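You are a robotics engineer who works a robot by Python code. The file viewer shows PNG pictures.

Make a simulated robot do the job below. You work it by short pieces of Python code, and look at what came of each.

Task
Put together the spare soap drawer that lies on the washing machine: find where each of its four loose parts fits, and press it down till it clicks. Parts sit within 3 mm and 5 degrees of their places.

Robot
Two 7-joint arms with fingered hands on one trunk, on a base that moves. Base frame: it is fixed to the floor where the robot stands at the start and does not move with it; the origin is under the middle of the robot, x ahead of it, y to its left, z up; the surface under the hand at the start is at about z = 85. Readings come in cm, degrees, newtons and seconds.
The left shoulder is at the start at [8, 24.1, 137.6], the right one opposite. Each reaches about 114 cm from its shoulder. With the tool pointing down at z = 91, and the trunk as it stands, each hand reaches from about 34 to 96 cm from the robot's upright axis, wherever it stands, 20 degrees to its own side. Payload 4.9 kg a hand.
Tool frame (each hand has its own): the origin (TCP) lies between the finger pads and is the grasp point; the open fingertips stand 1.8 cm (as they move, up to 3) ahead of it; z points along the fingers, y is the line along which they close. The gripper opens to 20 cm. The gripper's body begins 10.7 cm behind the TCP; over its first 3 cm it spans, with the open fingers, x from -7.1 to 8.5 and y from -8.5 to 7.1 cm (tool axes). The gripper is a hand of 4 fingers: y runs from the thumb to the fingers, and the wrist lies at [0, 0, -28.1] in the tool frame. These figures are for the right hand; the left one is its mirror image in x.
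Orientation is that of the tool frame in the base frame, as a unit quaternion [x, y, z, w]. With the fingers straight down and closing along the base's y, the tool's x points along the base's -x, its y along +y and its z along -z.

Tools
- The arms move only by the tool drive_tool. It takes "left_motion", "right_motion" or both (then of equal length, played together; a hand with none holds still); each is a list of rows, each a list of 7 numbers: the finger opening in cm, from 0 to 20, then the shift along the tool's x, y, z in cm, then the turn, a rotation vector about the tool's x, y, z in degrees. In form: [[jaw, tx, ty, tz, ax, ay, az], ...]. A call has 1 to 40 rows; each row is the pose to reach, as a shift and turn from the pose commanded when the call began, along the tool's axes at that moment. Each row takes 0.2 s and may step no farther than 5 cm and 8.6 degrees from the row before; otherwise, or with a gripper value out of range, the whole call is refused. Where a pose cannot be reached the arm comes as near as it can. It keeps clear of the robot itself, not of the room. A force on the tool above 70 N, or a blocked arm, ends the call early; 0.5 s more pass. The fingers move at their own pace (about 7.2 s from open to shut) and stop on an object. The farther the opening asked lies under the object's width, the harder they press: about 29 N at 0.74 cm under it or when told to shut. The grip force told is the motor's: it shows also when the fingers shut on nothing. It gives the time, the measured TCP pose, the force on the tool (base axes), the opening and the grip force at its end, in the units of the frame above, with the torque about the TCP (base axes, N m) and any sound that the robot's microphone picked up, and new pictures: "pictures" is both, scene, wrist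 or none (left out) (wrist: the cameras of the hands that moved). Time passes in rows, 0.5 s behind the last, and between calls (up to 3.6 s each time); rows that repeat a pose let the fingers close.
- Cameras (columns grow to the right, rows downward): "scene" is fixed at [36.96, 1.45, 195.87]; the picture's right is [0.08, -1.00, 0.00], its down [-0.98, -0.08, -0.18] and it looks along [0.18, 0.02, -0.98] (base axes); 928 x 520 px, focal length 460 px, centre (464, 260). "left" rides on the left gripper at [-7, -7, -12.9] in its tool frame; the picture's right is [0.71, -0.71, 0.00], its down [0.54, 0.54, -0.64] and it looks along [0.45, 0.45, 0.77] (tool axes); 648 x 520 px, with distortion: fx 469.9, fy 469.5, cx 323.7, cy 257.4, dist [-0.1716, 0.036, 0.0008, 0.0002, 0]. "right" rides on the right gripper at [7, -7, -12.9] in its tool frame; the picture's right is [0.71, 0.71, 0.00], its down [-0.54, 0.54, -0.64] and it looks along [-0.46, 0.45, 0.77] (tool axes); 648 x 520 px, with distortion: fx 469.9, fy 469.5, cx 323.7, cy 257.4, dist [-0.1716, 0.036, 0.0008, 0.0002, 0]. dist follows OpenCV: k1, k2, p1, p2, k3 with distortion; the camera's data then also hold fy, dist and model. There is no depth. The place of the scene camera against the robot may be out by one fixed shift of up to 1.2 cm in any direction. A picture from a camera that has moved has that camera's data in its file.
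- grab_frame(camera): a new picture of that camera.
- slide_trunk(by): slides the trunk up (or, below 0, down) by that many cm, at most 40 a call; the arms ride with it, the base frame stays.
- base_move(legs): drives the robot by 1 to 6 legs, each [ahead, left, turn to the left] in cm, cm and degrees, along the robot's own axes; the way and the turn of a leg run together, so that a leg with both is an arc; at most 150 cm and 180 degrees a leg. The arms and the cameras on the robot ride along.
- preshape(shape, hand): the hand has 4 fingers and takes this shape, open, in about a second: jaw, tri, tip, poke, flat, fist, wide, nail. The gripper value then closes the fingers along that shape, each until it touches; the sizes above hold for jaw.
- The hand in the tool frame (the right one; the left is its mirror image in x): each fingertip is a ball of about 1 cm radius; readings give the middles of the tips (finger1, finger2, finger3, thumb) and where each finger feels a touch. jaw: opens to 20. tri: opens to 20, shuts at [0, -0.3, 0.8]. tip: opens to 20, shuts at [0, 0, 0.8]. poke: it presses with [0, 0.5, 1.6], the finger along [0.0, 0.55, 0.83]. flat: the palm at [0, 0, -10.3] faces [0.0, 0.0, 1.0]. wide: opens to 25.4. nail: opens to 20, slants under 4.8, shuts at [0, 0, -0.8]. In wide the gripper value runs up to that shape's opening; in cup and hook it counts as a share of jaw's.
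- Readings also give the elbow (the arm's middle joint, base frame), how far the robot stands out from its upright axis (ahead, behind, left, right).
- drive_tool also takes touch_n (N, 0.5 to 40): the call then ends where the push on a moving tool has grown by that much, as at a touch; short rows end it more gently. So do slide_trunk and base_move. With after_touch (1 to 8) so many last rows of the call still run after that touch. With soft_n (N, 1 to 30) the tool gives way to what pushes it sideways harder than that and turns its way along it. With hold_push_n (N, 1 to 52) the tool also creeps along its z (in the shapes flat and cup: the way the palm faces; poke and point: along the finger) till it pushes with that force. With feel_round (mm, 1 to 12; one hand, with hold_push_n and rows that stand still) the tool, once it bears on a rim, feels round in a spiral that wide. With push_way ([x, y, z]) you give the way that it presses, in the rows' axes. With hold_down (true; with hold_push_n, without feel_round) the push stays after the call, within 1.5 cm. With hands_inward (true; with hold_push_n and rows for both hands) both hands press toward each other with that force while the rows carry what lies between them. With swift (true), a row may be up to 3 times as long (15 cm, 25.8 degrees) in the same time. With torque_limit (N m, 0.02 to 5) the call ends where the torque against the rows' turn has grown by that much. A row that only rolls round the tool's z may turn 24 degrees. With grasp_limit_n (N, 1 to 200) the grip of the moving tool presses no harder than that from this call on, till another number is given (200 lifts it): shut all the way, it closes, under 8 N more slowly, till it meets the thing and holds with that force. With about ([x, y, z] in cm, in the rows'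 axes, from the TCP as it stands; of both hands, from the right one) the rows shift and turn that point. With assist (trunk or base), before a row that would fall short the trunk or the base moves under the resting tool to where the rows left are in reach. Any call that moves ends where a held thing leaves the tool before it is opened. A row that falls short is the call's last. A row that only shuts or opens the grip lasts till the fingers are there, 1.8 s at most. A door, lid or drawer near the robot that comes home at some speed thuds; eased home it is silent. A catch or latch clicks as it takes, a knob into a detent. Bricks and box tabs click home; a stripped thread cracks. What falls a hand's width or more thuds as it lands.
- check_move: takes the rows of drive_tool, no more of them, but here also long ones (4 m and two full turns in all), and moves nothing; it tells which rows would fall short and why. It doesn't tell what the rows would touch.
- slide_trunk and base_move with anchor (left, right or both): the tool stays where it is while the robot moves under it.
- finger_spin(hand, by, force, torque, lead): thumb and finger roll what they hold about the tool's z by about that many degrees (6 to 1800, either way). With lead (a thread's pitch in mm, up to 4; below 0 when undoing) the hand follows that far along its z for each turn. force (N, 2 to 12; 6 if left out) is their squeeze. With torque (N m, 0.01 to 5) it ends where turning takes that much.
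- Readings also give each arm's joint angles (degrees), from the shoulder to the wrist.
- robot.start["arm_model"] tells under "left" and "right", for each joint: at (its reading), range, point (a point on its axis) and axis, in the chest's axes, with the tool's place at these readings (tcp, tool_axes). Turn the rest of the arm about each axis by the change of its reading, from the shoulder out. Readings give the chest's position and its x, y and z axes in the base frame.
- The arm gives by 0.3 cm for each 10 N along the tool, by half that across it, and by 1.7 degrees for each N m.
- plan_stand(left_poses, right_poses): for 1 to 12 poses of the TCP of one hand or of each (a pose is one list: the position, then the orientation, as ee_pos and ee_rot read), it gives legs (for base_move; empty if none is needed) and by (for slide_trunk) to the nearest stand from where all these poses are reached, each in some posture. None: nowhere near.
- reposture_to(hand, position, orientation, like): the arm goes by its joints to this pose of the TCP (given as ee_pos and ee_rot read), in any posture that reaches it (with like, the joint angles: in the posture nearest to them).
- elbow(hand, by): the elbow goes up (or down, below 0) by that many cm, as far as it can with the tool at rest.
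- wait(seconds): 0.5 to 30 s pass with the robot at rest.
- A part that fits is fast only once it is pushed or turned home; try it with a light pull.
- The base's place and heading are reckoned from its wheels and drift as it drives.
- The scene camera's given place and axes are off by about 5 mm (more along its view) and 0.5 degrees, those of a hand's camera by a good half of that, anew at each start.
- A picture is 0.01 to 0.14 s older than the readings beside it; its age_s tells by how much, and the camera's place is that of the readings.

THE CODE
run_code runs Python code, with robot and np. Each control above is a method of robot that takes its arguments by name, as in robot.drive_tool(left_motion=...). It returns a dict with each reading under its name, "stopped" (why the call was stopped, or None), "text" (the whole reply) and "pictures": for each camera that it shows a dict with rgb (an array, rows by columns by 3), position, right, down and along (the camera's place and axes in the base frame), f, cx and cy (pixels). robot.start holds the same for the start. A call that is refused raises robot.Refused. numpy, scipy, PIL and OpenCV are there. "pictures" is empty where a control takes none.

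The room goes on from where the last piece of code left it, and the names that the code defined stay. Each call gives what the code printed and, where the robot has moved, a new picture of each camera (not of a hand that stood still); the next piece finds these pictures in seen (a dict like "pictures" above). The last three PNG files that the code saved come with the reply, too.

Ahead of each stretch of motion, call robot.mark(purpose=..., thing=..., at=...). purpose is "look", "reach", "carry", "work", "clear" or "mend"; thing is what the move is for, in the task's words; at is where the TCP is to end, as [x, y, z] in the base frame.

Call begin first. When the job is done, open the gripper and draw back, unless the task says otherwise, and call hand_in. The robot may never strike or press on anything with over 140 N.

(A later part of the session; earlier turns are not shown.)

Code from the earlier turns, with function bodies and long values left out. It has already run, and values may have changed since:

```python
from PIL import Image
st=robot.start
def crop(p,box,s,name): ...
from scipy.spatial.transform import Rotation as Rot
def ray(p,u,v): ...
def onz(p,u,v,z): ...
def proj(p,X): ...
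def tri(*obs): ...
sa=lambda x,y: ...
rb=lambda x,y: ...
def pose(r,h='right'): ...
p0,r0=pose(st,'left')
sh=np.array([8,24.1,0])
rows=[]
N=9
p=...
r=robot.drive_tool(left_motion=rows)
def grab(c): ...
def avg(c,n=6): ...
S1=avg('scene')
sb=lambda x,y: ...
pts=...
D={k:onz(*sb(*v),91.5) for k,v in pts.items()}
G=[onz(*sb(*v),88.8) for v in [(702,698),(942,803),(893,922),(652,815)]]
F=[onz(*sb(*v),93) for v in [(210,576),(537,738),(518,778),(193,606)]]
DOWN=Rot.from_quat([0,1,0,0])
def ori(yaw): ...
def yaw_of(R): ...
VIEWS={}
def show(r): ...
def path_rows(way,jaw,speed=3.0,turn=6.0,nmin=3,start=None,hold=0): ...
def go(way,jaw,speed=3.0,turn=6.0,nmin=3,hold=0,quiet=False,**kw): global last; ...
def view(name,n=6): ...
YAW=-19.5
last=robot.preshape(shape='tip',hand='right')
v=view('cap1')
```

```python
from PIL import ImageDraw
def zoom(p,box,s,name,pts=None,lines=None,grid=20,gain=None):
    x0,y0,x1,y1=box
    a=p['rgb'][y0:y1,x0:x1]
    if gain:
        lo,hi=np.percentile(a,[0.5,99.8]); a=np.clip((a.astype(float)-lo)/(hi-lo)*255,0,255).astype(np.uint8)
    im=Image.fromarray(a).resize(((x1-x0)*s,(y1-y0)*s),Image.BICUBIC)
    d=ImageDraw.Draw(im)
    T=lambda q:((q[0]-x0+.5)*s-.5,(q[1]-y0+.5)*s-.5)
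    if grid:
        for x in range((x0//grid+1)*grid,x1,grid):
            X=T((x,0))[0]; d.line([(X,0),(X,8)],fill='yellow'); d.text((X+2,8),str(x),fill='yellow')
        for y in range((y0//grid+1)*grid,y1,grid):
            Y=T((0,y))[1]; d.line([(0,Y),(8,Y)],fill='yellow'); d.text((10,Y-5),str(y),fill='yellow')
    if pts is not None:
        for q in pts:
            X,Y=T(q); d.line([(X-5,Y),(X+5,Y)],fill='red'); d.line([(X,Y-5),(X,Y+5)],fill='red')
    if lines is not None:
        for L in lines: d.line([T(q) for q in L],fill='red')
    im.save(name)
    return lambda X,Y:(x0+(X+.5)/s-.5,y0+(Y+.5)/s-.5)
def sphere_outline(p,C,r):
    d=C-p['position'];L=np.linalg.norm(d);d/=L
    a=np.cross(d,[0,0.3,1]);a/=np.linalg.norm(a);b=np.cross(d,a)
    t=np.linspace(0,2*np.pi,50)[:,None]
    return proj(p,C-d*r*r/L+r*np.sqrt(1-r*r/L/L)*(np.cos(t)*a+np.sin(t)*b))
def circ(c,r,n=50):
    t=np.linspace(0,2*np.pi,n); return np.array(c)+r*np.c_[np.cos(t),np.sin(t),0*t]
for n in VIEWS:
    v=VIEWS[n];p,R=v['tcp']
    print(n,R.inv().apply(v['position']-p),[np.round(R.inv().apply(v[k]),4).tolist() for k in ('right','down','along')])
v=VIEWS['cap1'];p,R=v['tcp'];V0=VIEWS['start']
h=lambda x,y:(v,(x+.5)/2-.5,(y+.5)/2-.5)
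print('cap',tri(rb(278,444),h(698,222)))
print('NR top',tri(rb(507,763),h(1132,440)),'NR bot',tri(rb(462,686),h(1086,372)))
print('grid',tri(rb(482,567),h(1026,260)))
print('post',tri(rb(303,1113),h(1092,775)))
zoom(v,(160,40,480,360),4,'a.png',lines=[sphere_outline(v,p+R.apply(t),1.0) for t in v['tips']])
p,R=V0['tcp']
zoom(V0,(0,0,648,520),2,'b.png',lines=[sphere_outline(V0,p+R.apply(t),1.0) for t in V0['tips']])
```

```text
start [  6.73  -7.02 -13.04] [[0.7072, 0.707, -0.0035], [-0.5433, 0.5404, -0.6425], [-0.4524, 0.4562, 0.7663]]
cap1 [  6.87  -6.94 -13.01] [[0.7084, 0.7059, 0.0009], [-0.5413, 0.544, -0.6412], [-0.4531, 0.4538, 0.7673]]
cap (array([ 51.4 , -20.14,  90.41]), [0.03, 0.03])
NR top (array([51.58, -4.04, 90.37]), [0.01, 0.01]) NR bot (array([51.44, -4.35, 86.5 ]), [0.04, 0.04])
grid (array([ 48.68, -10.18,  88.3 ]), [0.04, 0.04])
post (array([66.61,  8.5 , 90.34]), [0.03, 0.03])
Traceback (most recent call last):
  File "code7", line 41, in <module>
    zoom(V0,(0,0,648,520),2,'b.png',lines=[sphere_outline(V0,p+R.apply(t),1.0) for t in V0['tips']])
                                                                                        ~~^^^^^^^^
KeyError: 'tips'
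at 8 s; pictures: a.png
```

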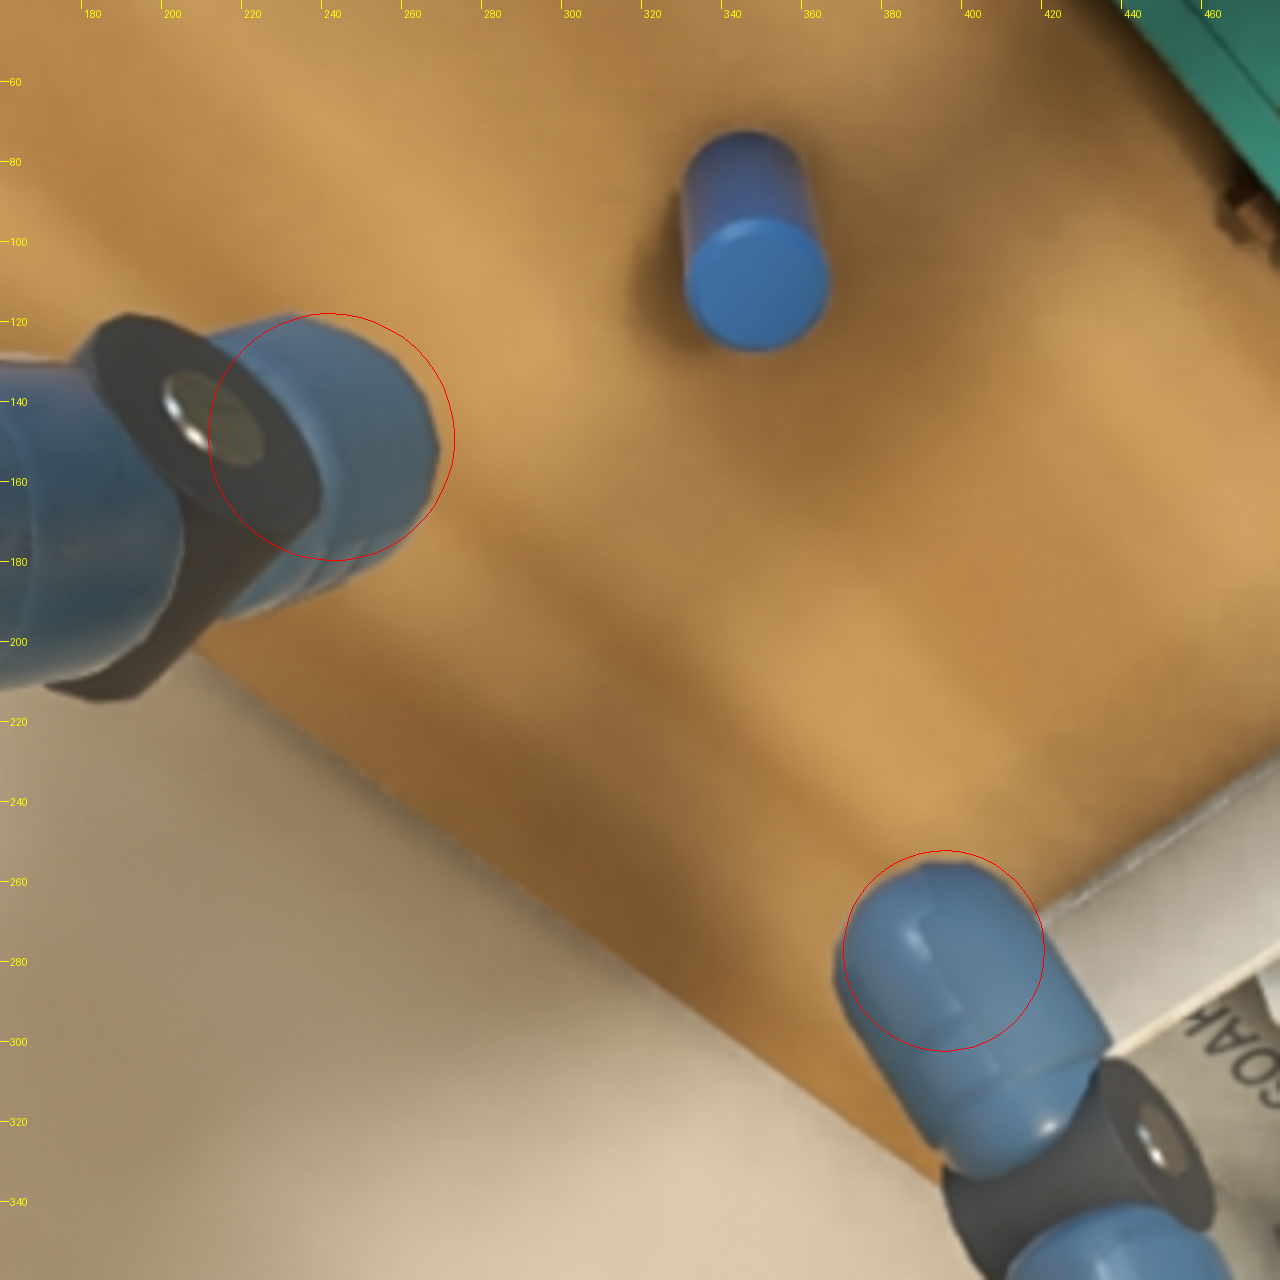

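```python
from scipy.optimize import least_squares
from scipy.ndimage import map_coordinates, gaussian_filter
from scipy.spatial import ConvexHull
V0['tips']=st['right_fingertips']
def edge_search(p,q,n,w=4,sig=0.7,chan=None,sign=0):
    key='_f%.1f'%sig
    if key not in p: p[key]=gaussian_filter(p['rgb'].astype(float),(sig,sig,0))
    im=p[key]; ts=np.arange(-w,w+.01,.25)
    out=[];stg=[]
    for a,b in zip(q,n):
        t=np.array([-b[1],b[0]])
        prof=0
        for o in (-1,0,1):
            xy=a+o*t+ts[:,None]*b
            prof=prof+np.stack([map_coordinates(im[...,c],[xy[:,1]+.5*b[1],xy[:,0]+.5*b[0]],order=1,mode='nearest')-map_coordinates(im[...,c],[xy[:,1]-.5*b[1],xy[:,0]-.5*b[0]],order=1,mode='nearest') for c in range(3)],1)/3
        g=np.linalg.norm(prof,axis=1) if chan is None else (np.abs(prof@chan) if sign==0 else sign*(prof@chan))
        i=int(np.argmax(g)); lo,hi=max(0,i-4),min(len(ts),i+5); ww=np.clip(g[lo:hi]-.6*g[i],0,None)+1e-9
        out.append(a+b*(ww@ts[lo:hi]/ww.sum())); stg.append(g[i] if 0<i<len(ts)-1 else 0)
    return np.array(out),np.array(stg)
def cyl_hull(p,x):
    q=np.r_[proj(p,circ([x[0],x[1],x[2]],x[4],60)),proj(p,circ([x[0],x[1],x[3]],x[4],60))]
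    return q,ConvexHull(q)
def hull_samples(q,H,step=2):
    P_=q[H.vertices]; P_=np.r_[P_,P_[:1]]; L=np.r_[0,np.cumsum(np.linalg.norm(np.diff(P_,axis=0),axis=1))]
    s=np.arange(0,L[-1],step); pts=np.c_[np.interp(s,L,P_[:,0]),np.interp(s,L,P_[:,1])]
    n=H.equations[np.argmax(pts@H.equations[:,:2].T+H.equations[:,2],1),:2]
    return pts,n
def hull_d(H,pts): return np.max(pts@H.equations[:,:2].T+H.equations[:,2],1)
x=np.array([51.4,-20.14,90.4,86.3,0.95])
for it in range(3):
    obs=[]
    for p in (V0,v):
        pts,n=hull_samples(*cyl_hull(p,x)); e,s=edge_search(p,pts,n,w=4,chan=np.array([-1,0,1.])); obs.append((p,e[s>3]))
    f=least_squares(lambda x:np.concatenate([hull_d(cyl_hull(p,x)[1],e) for p,e in obs]),x,loss='soft_l1',f_scale=.5); x=f.x
print(np.round(x,3).tolist(),np.std(f.fun)); CAPOBS=obs; CAP=x
p,R=V0['tcp']
zoom(V0,(100,300,560,460),3,'b.png',lines=[sphere_outline(V0,p+R.apply(t),1.0) for t in V0['tips']])
zoom(v,(400,110,648,460),4,'a.png')
zoom(v,(390,0,620,140),5,'c.png')
```

```text
[51.4, -20.137, 90.527, 86.83, 0.923] 0.4614265303135695
at 8 s; pictures: b.png, a.png, c.png
```

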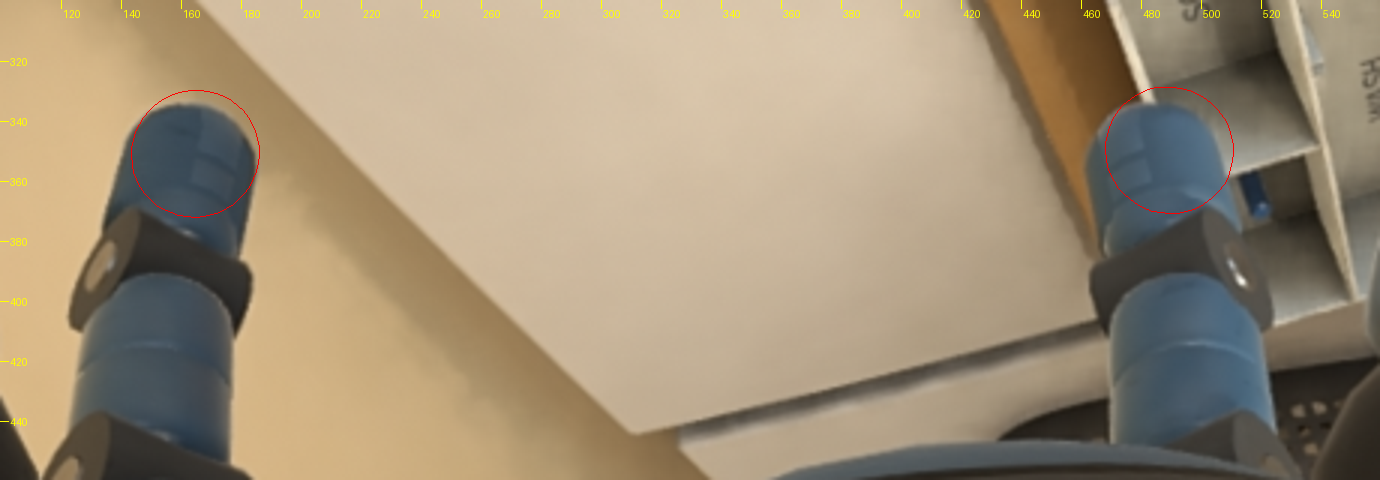

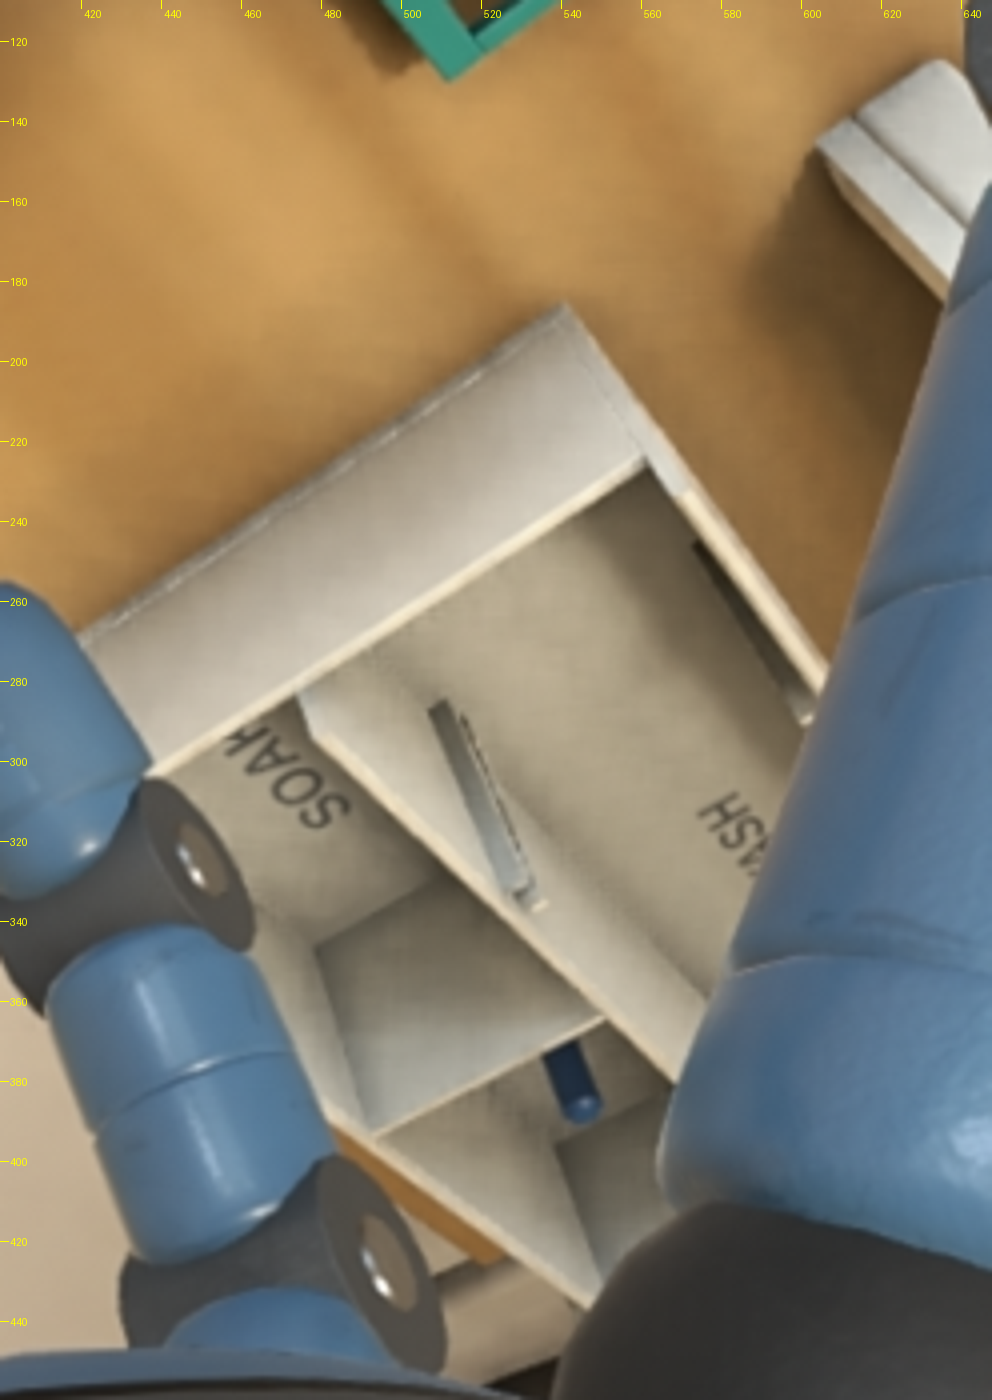

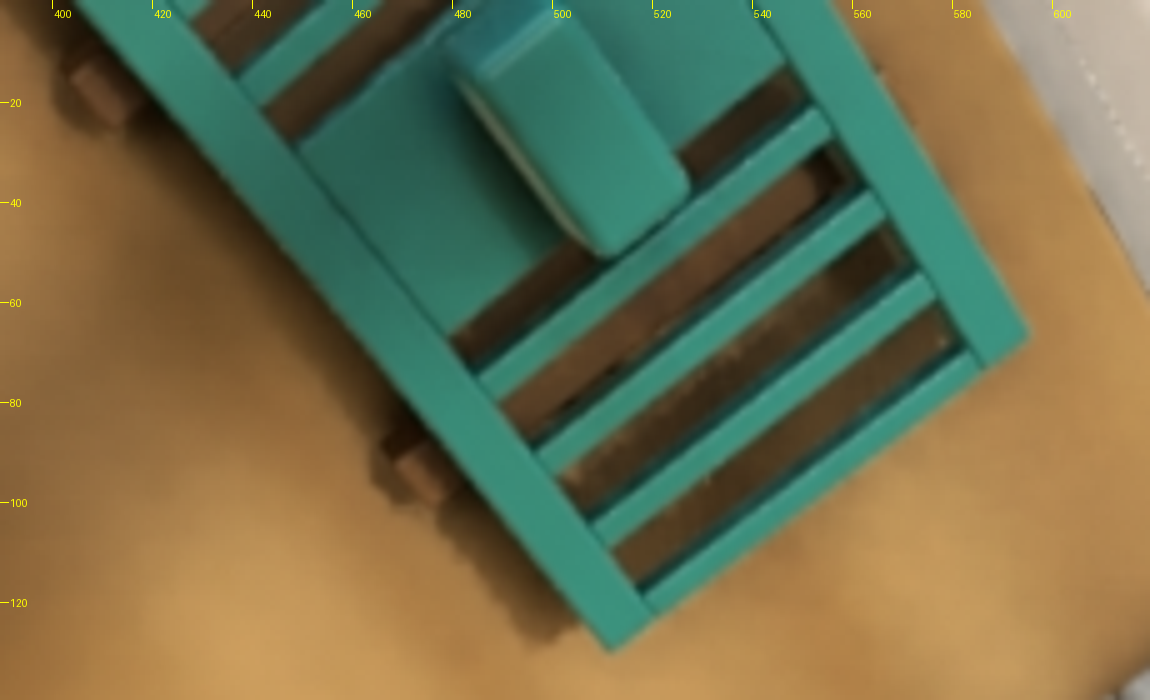

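```python
tgt=np.array([51.4,-20.137,90.15])+ori(YAW).apply([0.13,0.03,0])
robot.mark(purpose='reach',thing='blue cap of the soap drawer',at=list(tgt))
go([(tgt+[0.05,-0.1,4],ori(YAW)),(tgt,ori(YAW))],3.6,speed=1.8)
print(tgt)
v=view('cap2'); p,R=v['tcp']
print(R.inv().apply(v['position']-p),[np.round(R.inv().apply(v[k]),4).tolist() for k in ('right','down','along')])
zoom(v,(200,90,440,320),5,'a.png',lines=[sphere_outline(v,p+R.apply(t),1.0) for t in v['tips']]+[proj(v,circ([CAP[0],CAP[1],z],CAP[4])) for z in CAP[2:4]])
```

```text
t 9.8 stop None 
pos [ 51.12 -20.07  90.13] yaw -19.45 zax [-0.0026, -0.0036, -1.0] F [0.0, 0.9, 0.2] T [-0.04, 0.02, 0.02] w 3.53 gf 0.0
tips [[14.55, 0.0, -1.28], [0.0, 2.83, 0.8], [-14.64, 0.01, -1.28], [0.03, -2.79, 0.8]] q [58.6, 69.6, -106.5, 125.1, 63.8, -89.3, -0.7] elb [33.14, -57.53, 121.0]
  | right joints allow a turn about the tool's z of: [190.0, -180.0]
[ 51.29 -20.07  90.15]
[  6.79  -7.01 -12.82] [[0.707, 0.7072, 0.0004], [-0.5425, 0.5426, -0.6413], [-0.4538, 0.4532, 0.7673]]
at 10 s; pictures: scene, right, a.png
```

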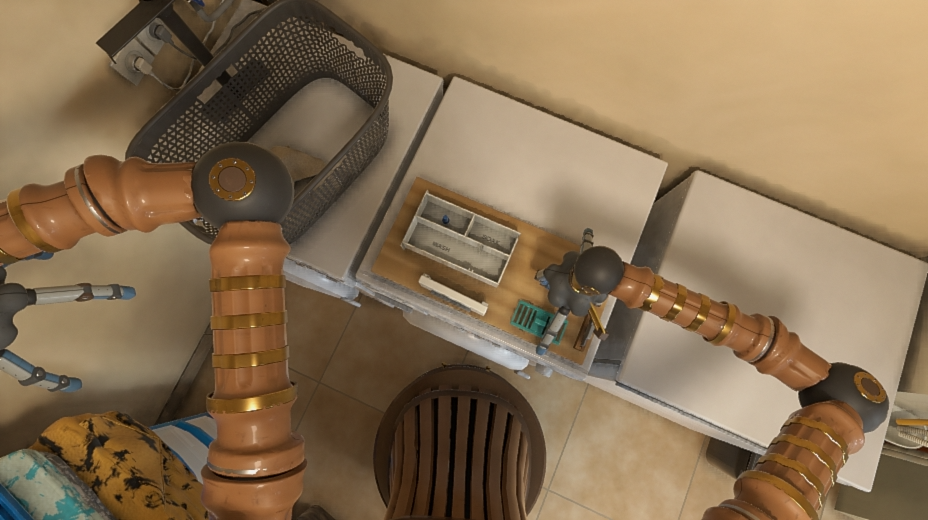

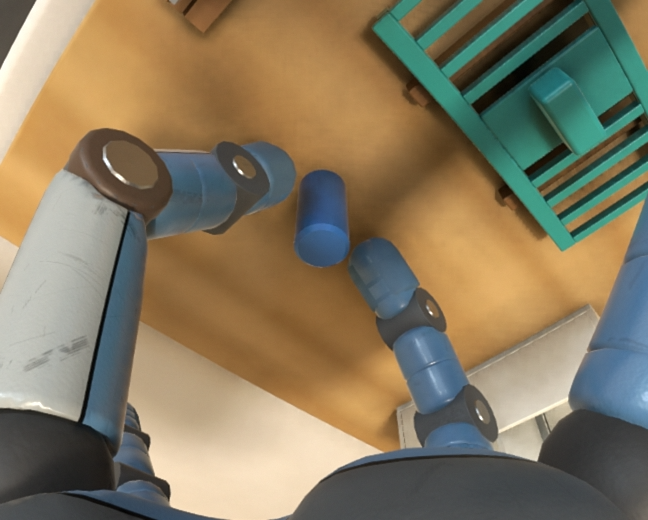

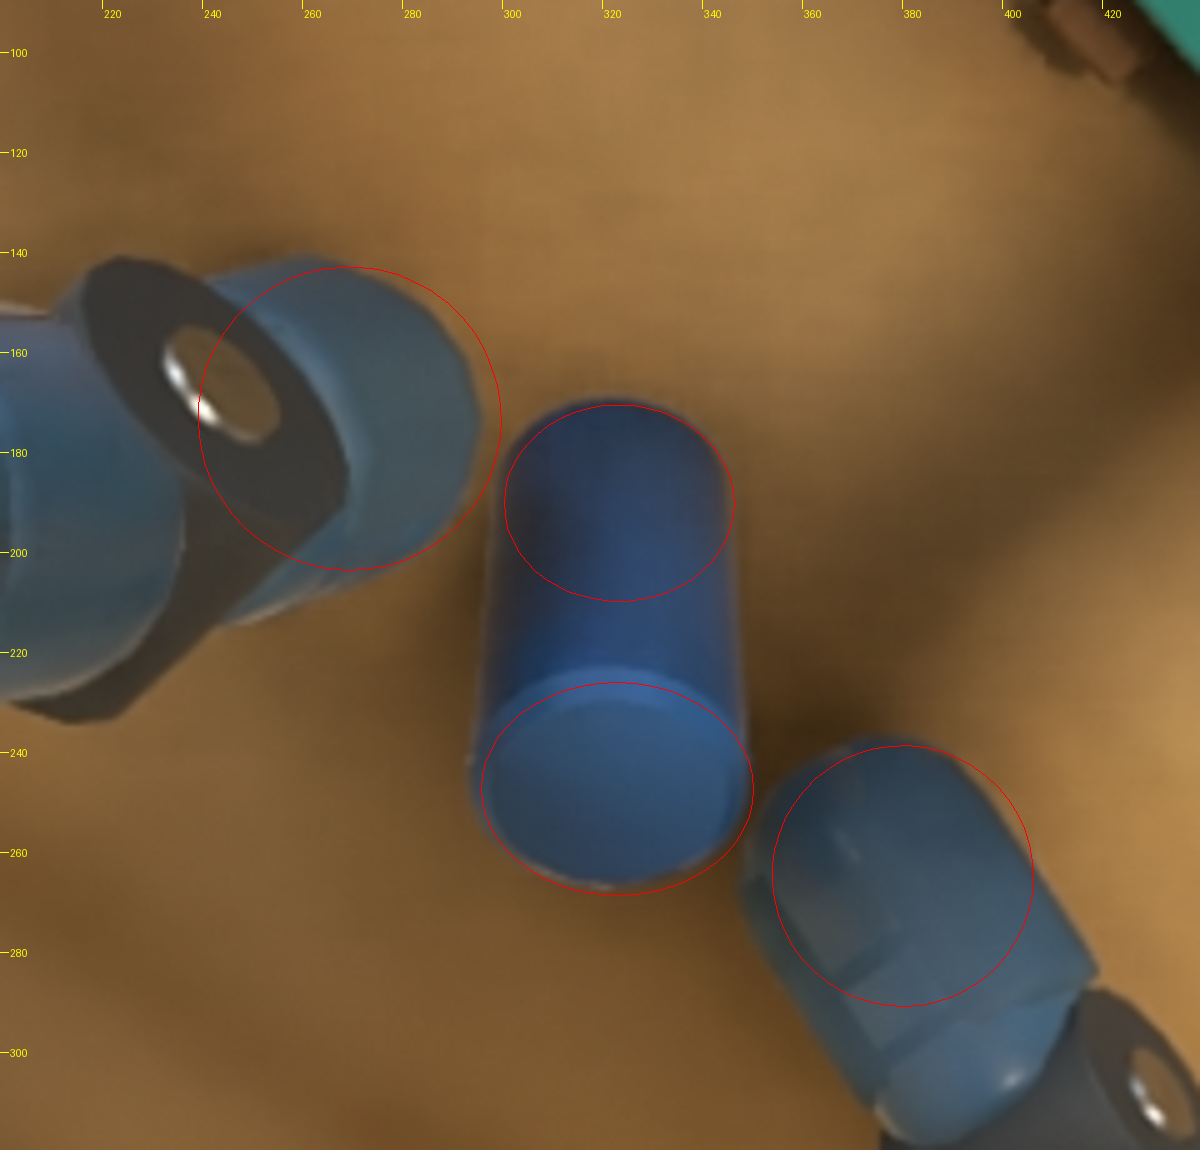

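```python
x=CAP.copy()
for it in range(3):
    obs=[]
    for n in ('start','cap1','cap2'):
        p=VIEWS[n]
        pts,nn=hull_samples(*cyl_hull(p,x)); e,s=edge_search(p,pts,nn,w=4,chan=np.array([-1,0,1.])); obs.append((p,e[s>3]))
    f=least_squares(lambda x:np.concatenate([hull_d(cyl_hull(p,x)[1],e) for p,e in obs]),x,loss='soft_l1',f_scale=.5); x=f.x
print(np.round(x,3).tolist(),np.std(f.fun),[np.std(hull_d(cyl_hull(p,x)[1],e)) for p,e in obs]); CAP=x
INTR={k:v[k] for k in ('f','fy','cx','cy','dist')}
def camR(p): return Rot.from_matrix(np.c_[p['right'],p['down'],p['along']])
def mkcam(pos,R,img=None):
    M=R.as_matrix(); c=dict(INTR,position=np.array(pos,float),right=M[:,0],down=M[:,1],along=M[:,2])
    if img is not None:
        for k in img:
            if k=='rgb' or k.startswith('_f'): c[k]=img[k]
    return c
def given_ct():
    ps=[w['tcp'][1].inv().apply(w['position']-w['tcp'][0]) for w in VIEWS.values()]
    Rs=Rot.concatenate([w['tcp'][1].inv()*camR(w) for w in VIEWS.values()])
    return np.mean(ps,0),Rs.mean()
gp,gR=given_ct()
arcs=[('start',1,(180,360)),('start',2,(190,370)),('cap1',1,(150,320)),('cap1',3,(-90,70)),('cap2',1,(150,320)),('cap2',3,(-90,70))]
y=np.zeros(7); y[6]=1.0
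def ctcam(y,img=None): return mkcam(gp+y[:3],Rot.from_rotvec(y[3:6],degrees=True)*gR,img)
for it in range(3):
    ob=[]
    for n,i,(a0,a1) in arcs:
        c=ctcam(y,VIEWS[n]); C=np.array(VIEWS[n]['tips'][i]); o=sphere_outline(c,C,y[6]); nn=o-o.mean(0); nn/=np.linalg.norm(nn,axis=1)[:,None]
        ang=(np.degrees(np.arctan2(nn[:,1],nn[:,0]))-a0)%360; m=ang<a1-a0
        e,s=edge_search(c,o[m],nn[m],w=7 if it==0 else 3,chan=np.array([1,0,-1.]),sign=1); ob.append((C,e[s>2]))
    def res(y):
        c=ctcam(y); out=[]
        for C,e in ob: out.append(hull_d(ConvexHull(sphere_outline(c,C,y[6])),e)/3)
        return np.concatenate(out+[y[:3]/.2,y[3:6]/.2])
    f=least_squares(res,y,loss='soft_l1'); y=f.x
print(gp,y,gp+y[:3],np.std(f.fun[:-6])*3)
CTp,CTR=gp+y[:3],Rot.from_rotvec(y[3:6],degrees=True)*gR
def truecam(w):
    R=camR(w)*gR.inv(); p=w['position']-R.apply(gp)
    return mkcam(p+R.apply(CTp),R*CTR,w),p,R
obs2=[(truecam(p)[0],e) for p,e in obs]
f=least_squares(lambda x:np.concatenate([hull_d(cyl_hull(p,x)[1],e) for p,e in obs2]),x,loss='soft_l1',f_scale=.5); print(f.x,np.std(f.fun))
c,p,R=truecam(v); print(p,R.inv().apply(f.x[:3]-p))
ct=mkcam(CTp,CTR)
for px in [(433,308),(481,411),(244,166),(130,164)]:
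    o,d=ray(ct,*px); print(px,o+d*(1.25-o[0])/d[0])
```

```text
[51.386, -20.204, 90.469, 86.834, 0.931] 0.6485102386442055 [np.float64(0.2453158064615966), np.float64(1.106037405824213), np.float64(0.32390416685236506)]
[  6.8   -6.99 -12.96] [0.2  0.03 0.01 0.01 0.04 0.04 1.02] [  7.    -6.96 -12.94] 1.0913362731253082
[ 51.19 -20.12  90.46  86.82   0.93] 0.6836187763390839
[ 51.13 -20.11  89.99] [-0.06  0.01 -0.47]
(433, 308) [ 1.25  4.34 -1.35]
(481, 411) [ 1.25  6.03 -4.88]
(244, 166) [ 1.25 -4.18 -1.94]
(130, 164) [ 1.25 -6.61 -4.9 ]
at 10 s; pictures: none, as the robot has not moved
```

```python
last=robot.drive_tool(right_motion=[[3.0,-0.1,0,0,0,0,0],[0,-0.1,0,0,0,0,0],[0,-0.1,0,0,0,0,0]],grasp_limit_n=22); show(last)
v=view('cap3'); zoom(v,(200,90,440,320),5,'a.png')
```

```text
t 11.8 stop None 
pos [ 51.31 -20.05  90.04] yaw -19.45 zax [-0.0026, -0.0036, -1.0] F [0.6, -0.8, -0.1] T [0.02, 0.04, -0.03] w 1.42 gf 9.9
tips [[12.74, -0.02, 0.15], [0.05, 1.49, 0.67], [-12.68, -0.07, 0.22], [-0.04, -1.71, 0.76]] q [58.6, 69.6, -106.5, 125.1, 63.9, -89.2, -0.8] elb [32.93, -57.57, 120.78]
  | right_mean force: [-0.27, -0.22, 0.01]
  | right_touch: [-, [0.09, 0.84, 0.78], -, [-0.05, -1.04, 0.83]]
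  | right joints allow a turn about the tool's z of: [190.0, -180.0]
at 12 s; pictures: scene, right, a.png
```

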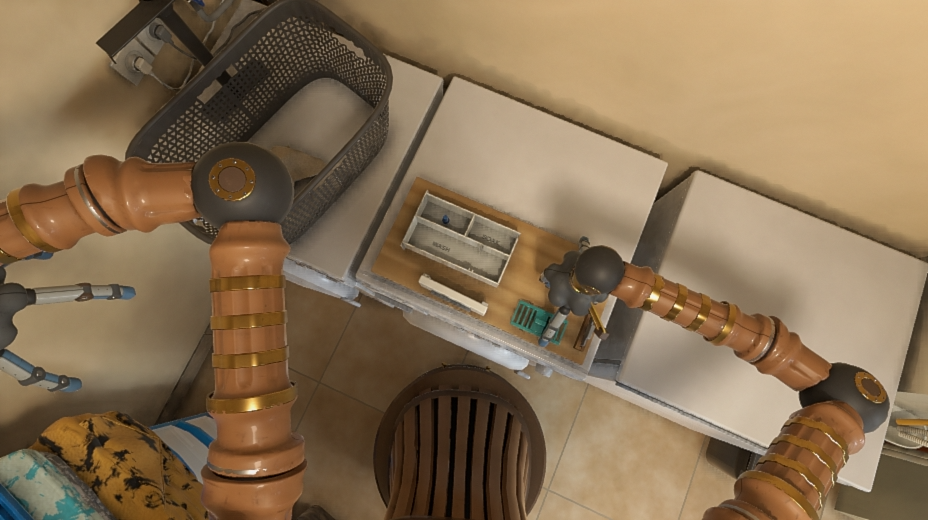

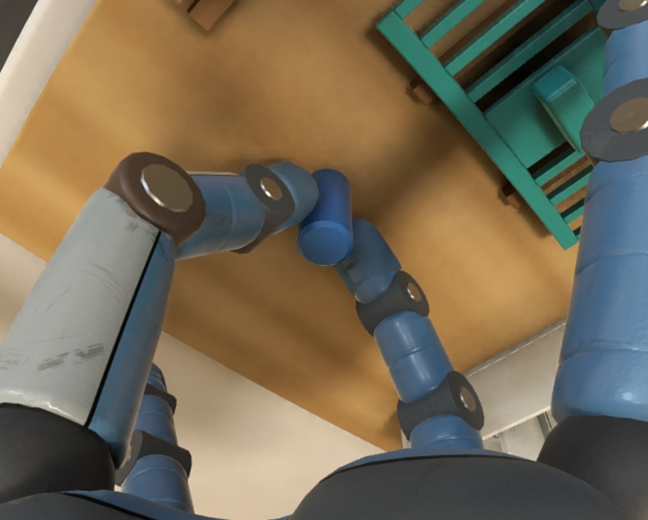

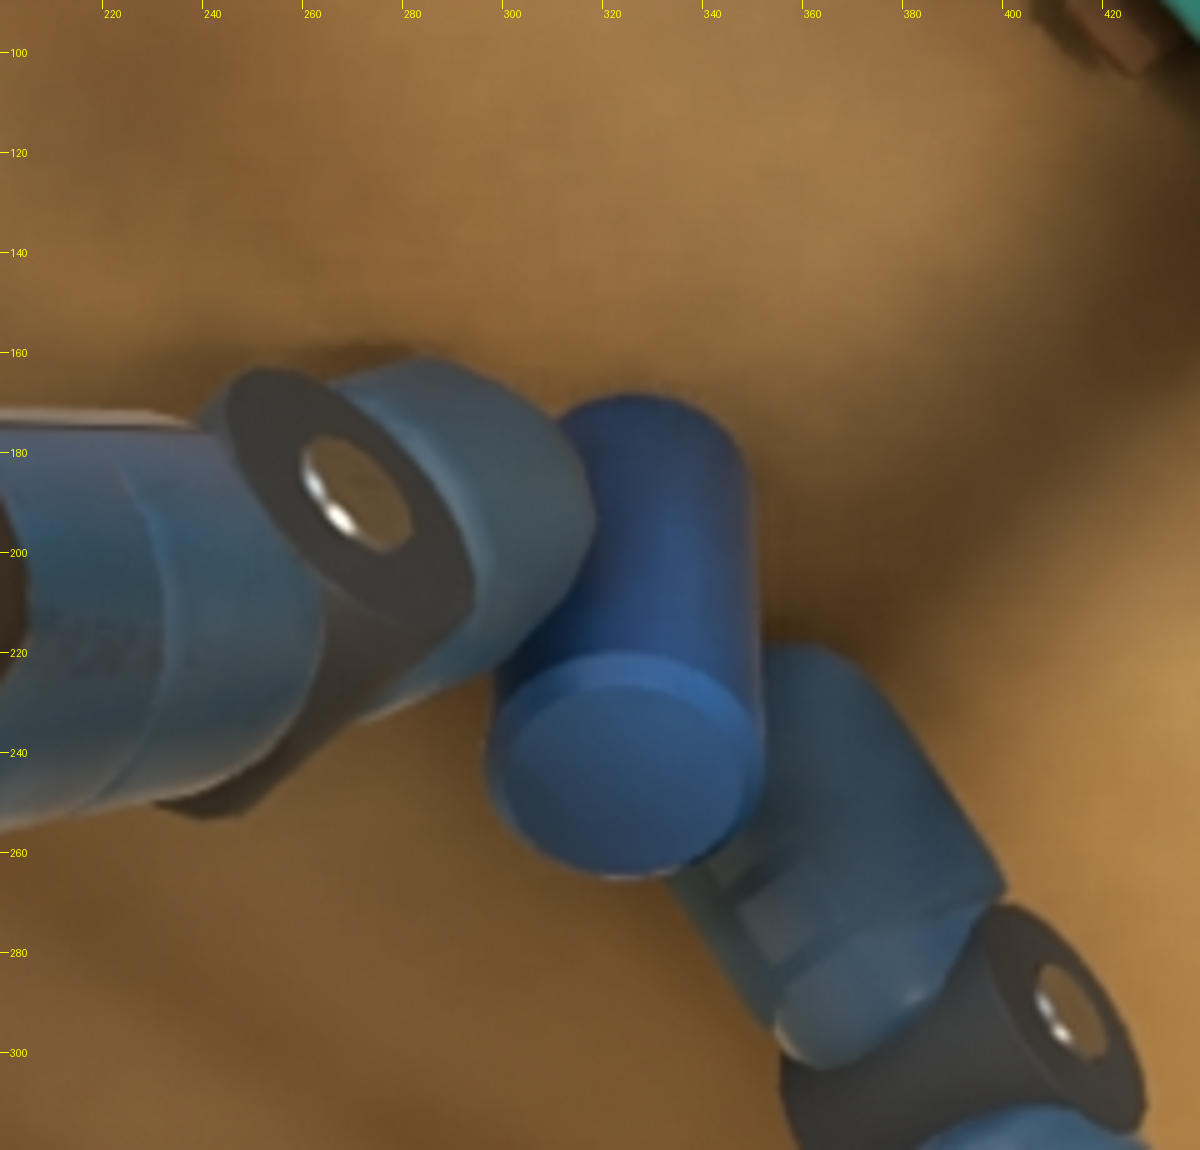

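```python
robot.mark(purpose='carry',thing='blue cap of the soap drawer',at=[66.4,8.5,94.5])
go([([52.3,-18.5,97],ori(YAW)),([60.3,-3.5,102],ori(-22))],0,speed=2.8)
v=view('c4'); zoom(v,(0,0,648,520),2,'a.png',grid=50)
```

```text
t 14.8 stop None 
pos [ 60.28  -3.56 102.32] yaw -22.01 zax [-0.0004, -0.002, -1.0] F [0.0, 0.5, -0.7] T [-0.03, 0.02, -0.01] w 1.49 gf 9.9
tips [[12.78, 0.05, 0.08], [-0.02, 1.53, 0.77], [-12.78, -0.03, 0.11], [0.0, -1.53, 0.75]] q [31.2, 76.0, -88.2, 110.5, 77.2, -96.5, 10.4] elb [47.26, -43.21, 126.65]
  | right_touch: [-, [0.0, 0.75, 0.72], -, [0.03, -0.9, 0.71]]
  | right joints allow a turn about the tool's z of: [170.0, -180.0]
at 15 s; pictures: scene, right, a.png
```

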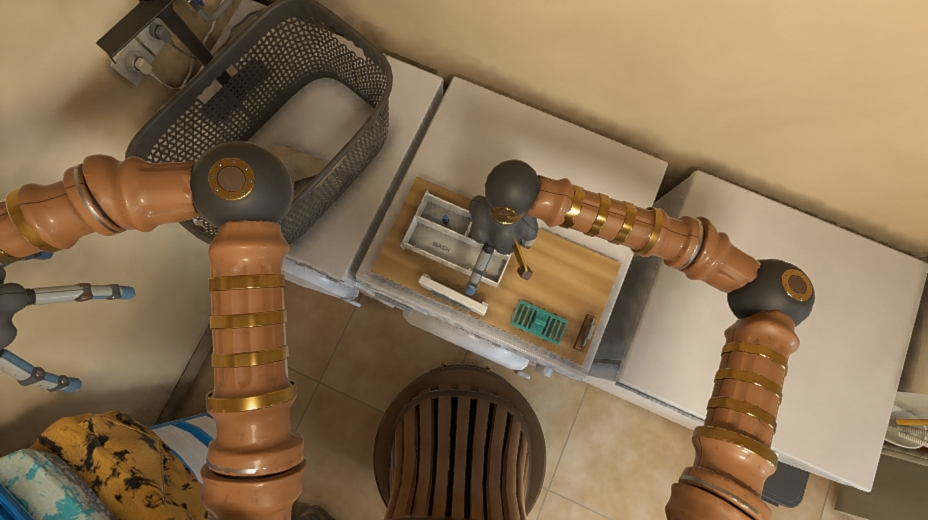

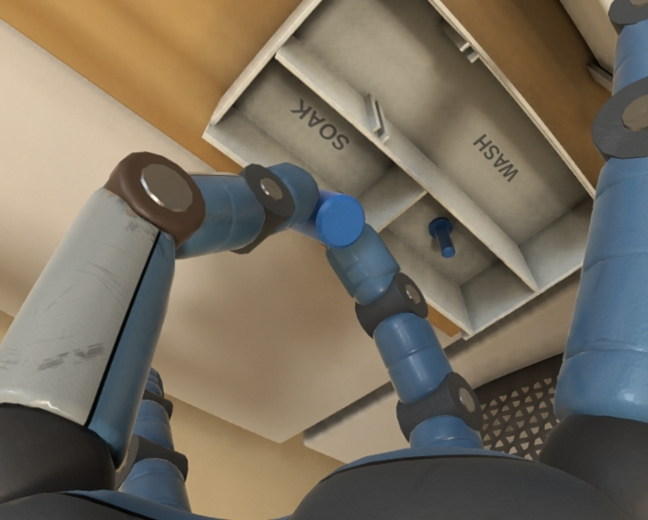

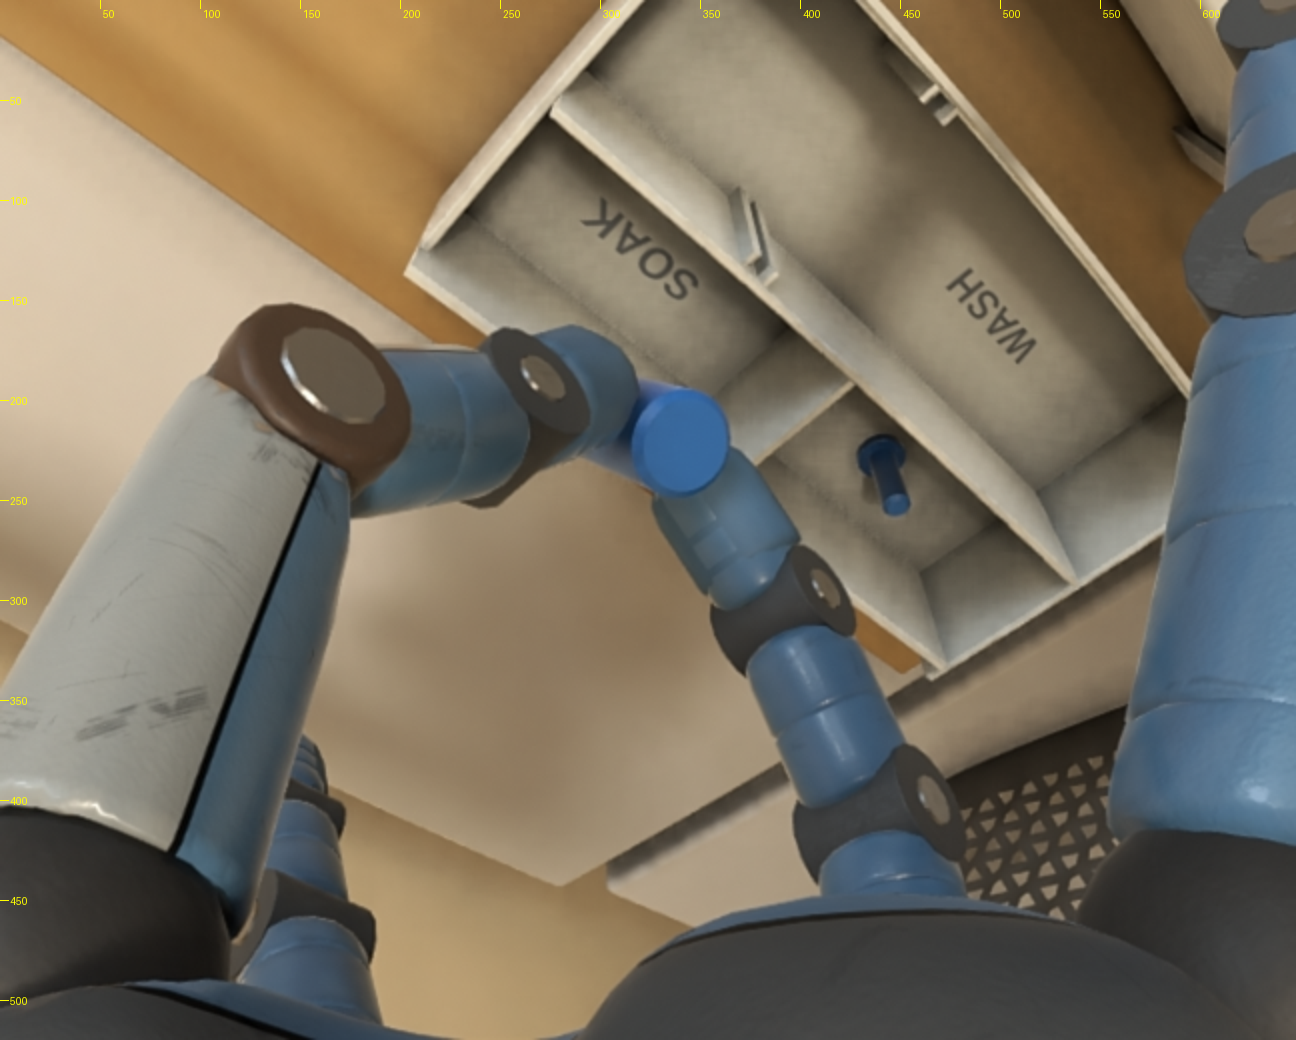

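```python
zoom(v,(260,140,400,280),6,'a.png')
g=robot.grab_frame(camera='right'); print(g['text'][:1500])
v2=view('c4b'); zoom(v2,(260,140,400,280),6,'b.png')
```

```text
taken
at 15 s; pictures: a.png, b.png
```

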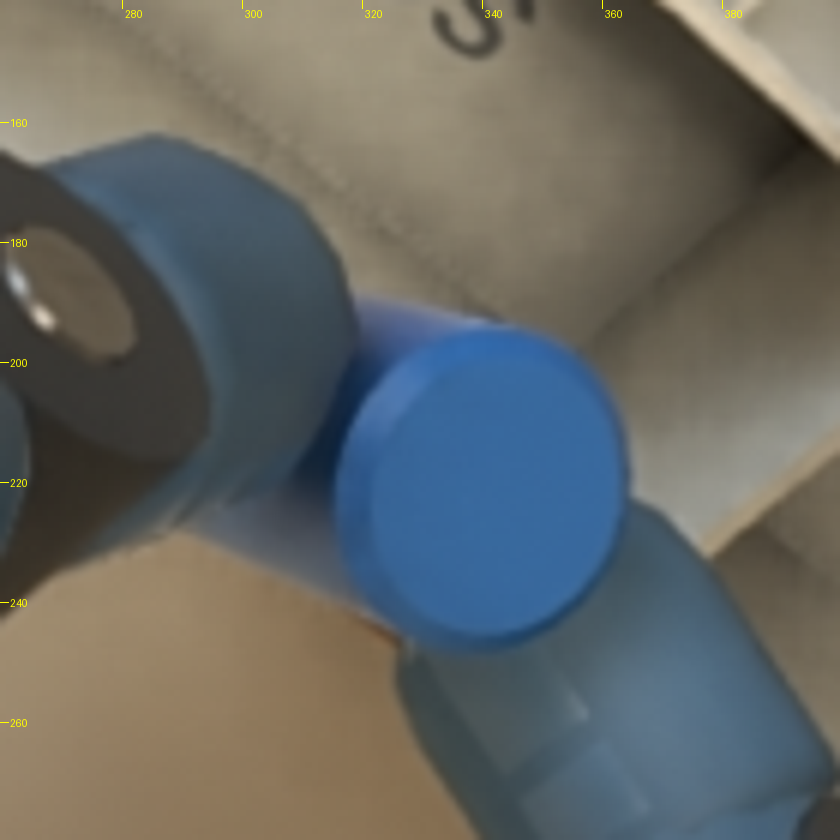

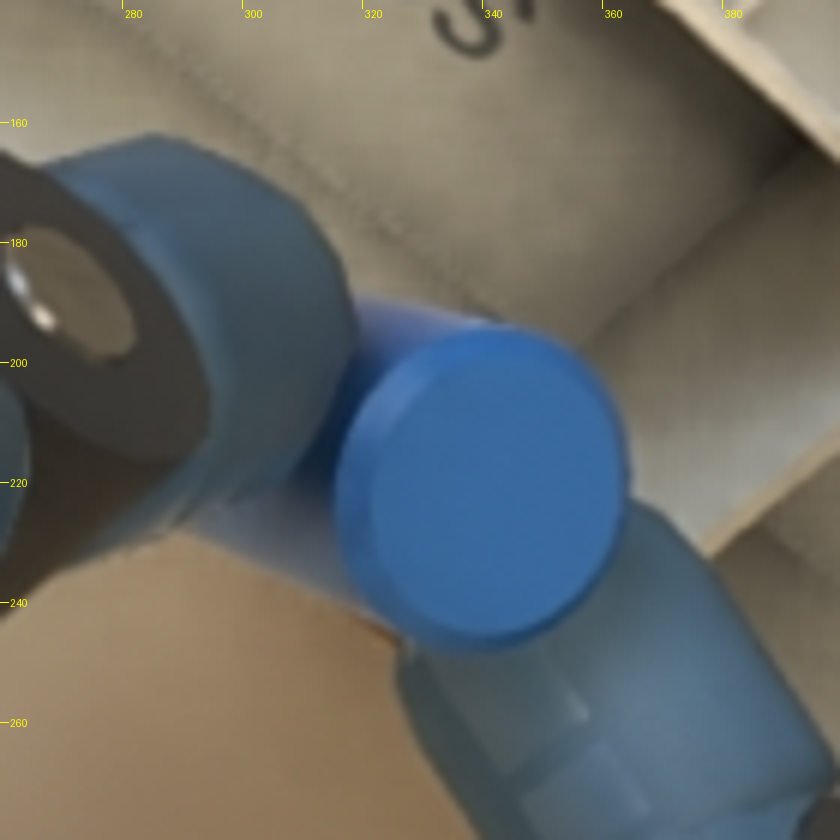

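```python
o,d=ray(ct,342.3,220); top=o+d*(0-o[1])/d[1]; print(top,np.degrees(np.arctan2(top[0],0.75-top[2])))
zA=zoom(v,(370,170,610,360),6,'a.png')
zB=zoom(v,(190,0,410,160),6,'b.png')
zC=zoom(v,(420,0,640,110),6,'c.png')
```

```text
[0.95 0.   0.04] 53.0996811010929
at 15 s; pictures: a.png, b.png, c.png
```

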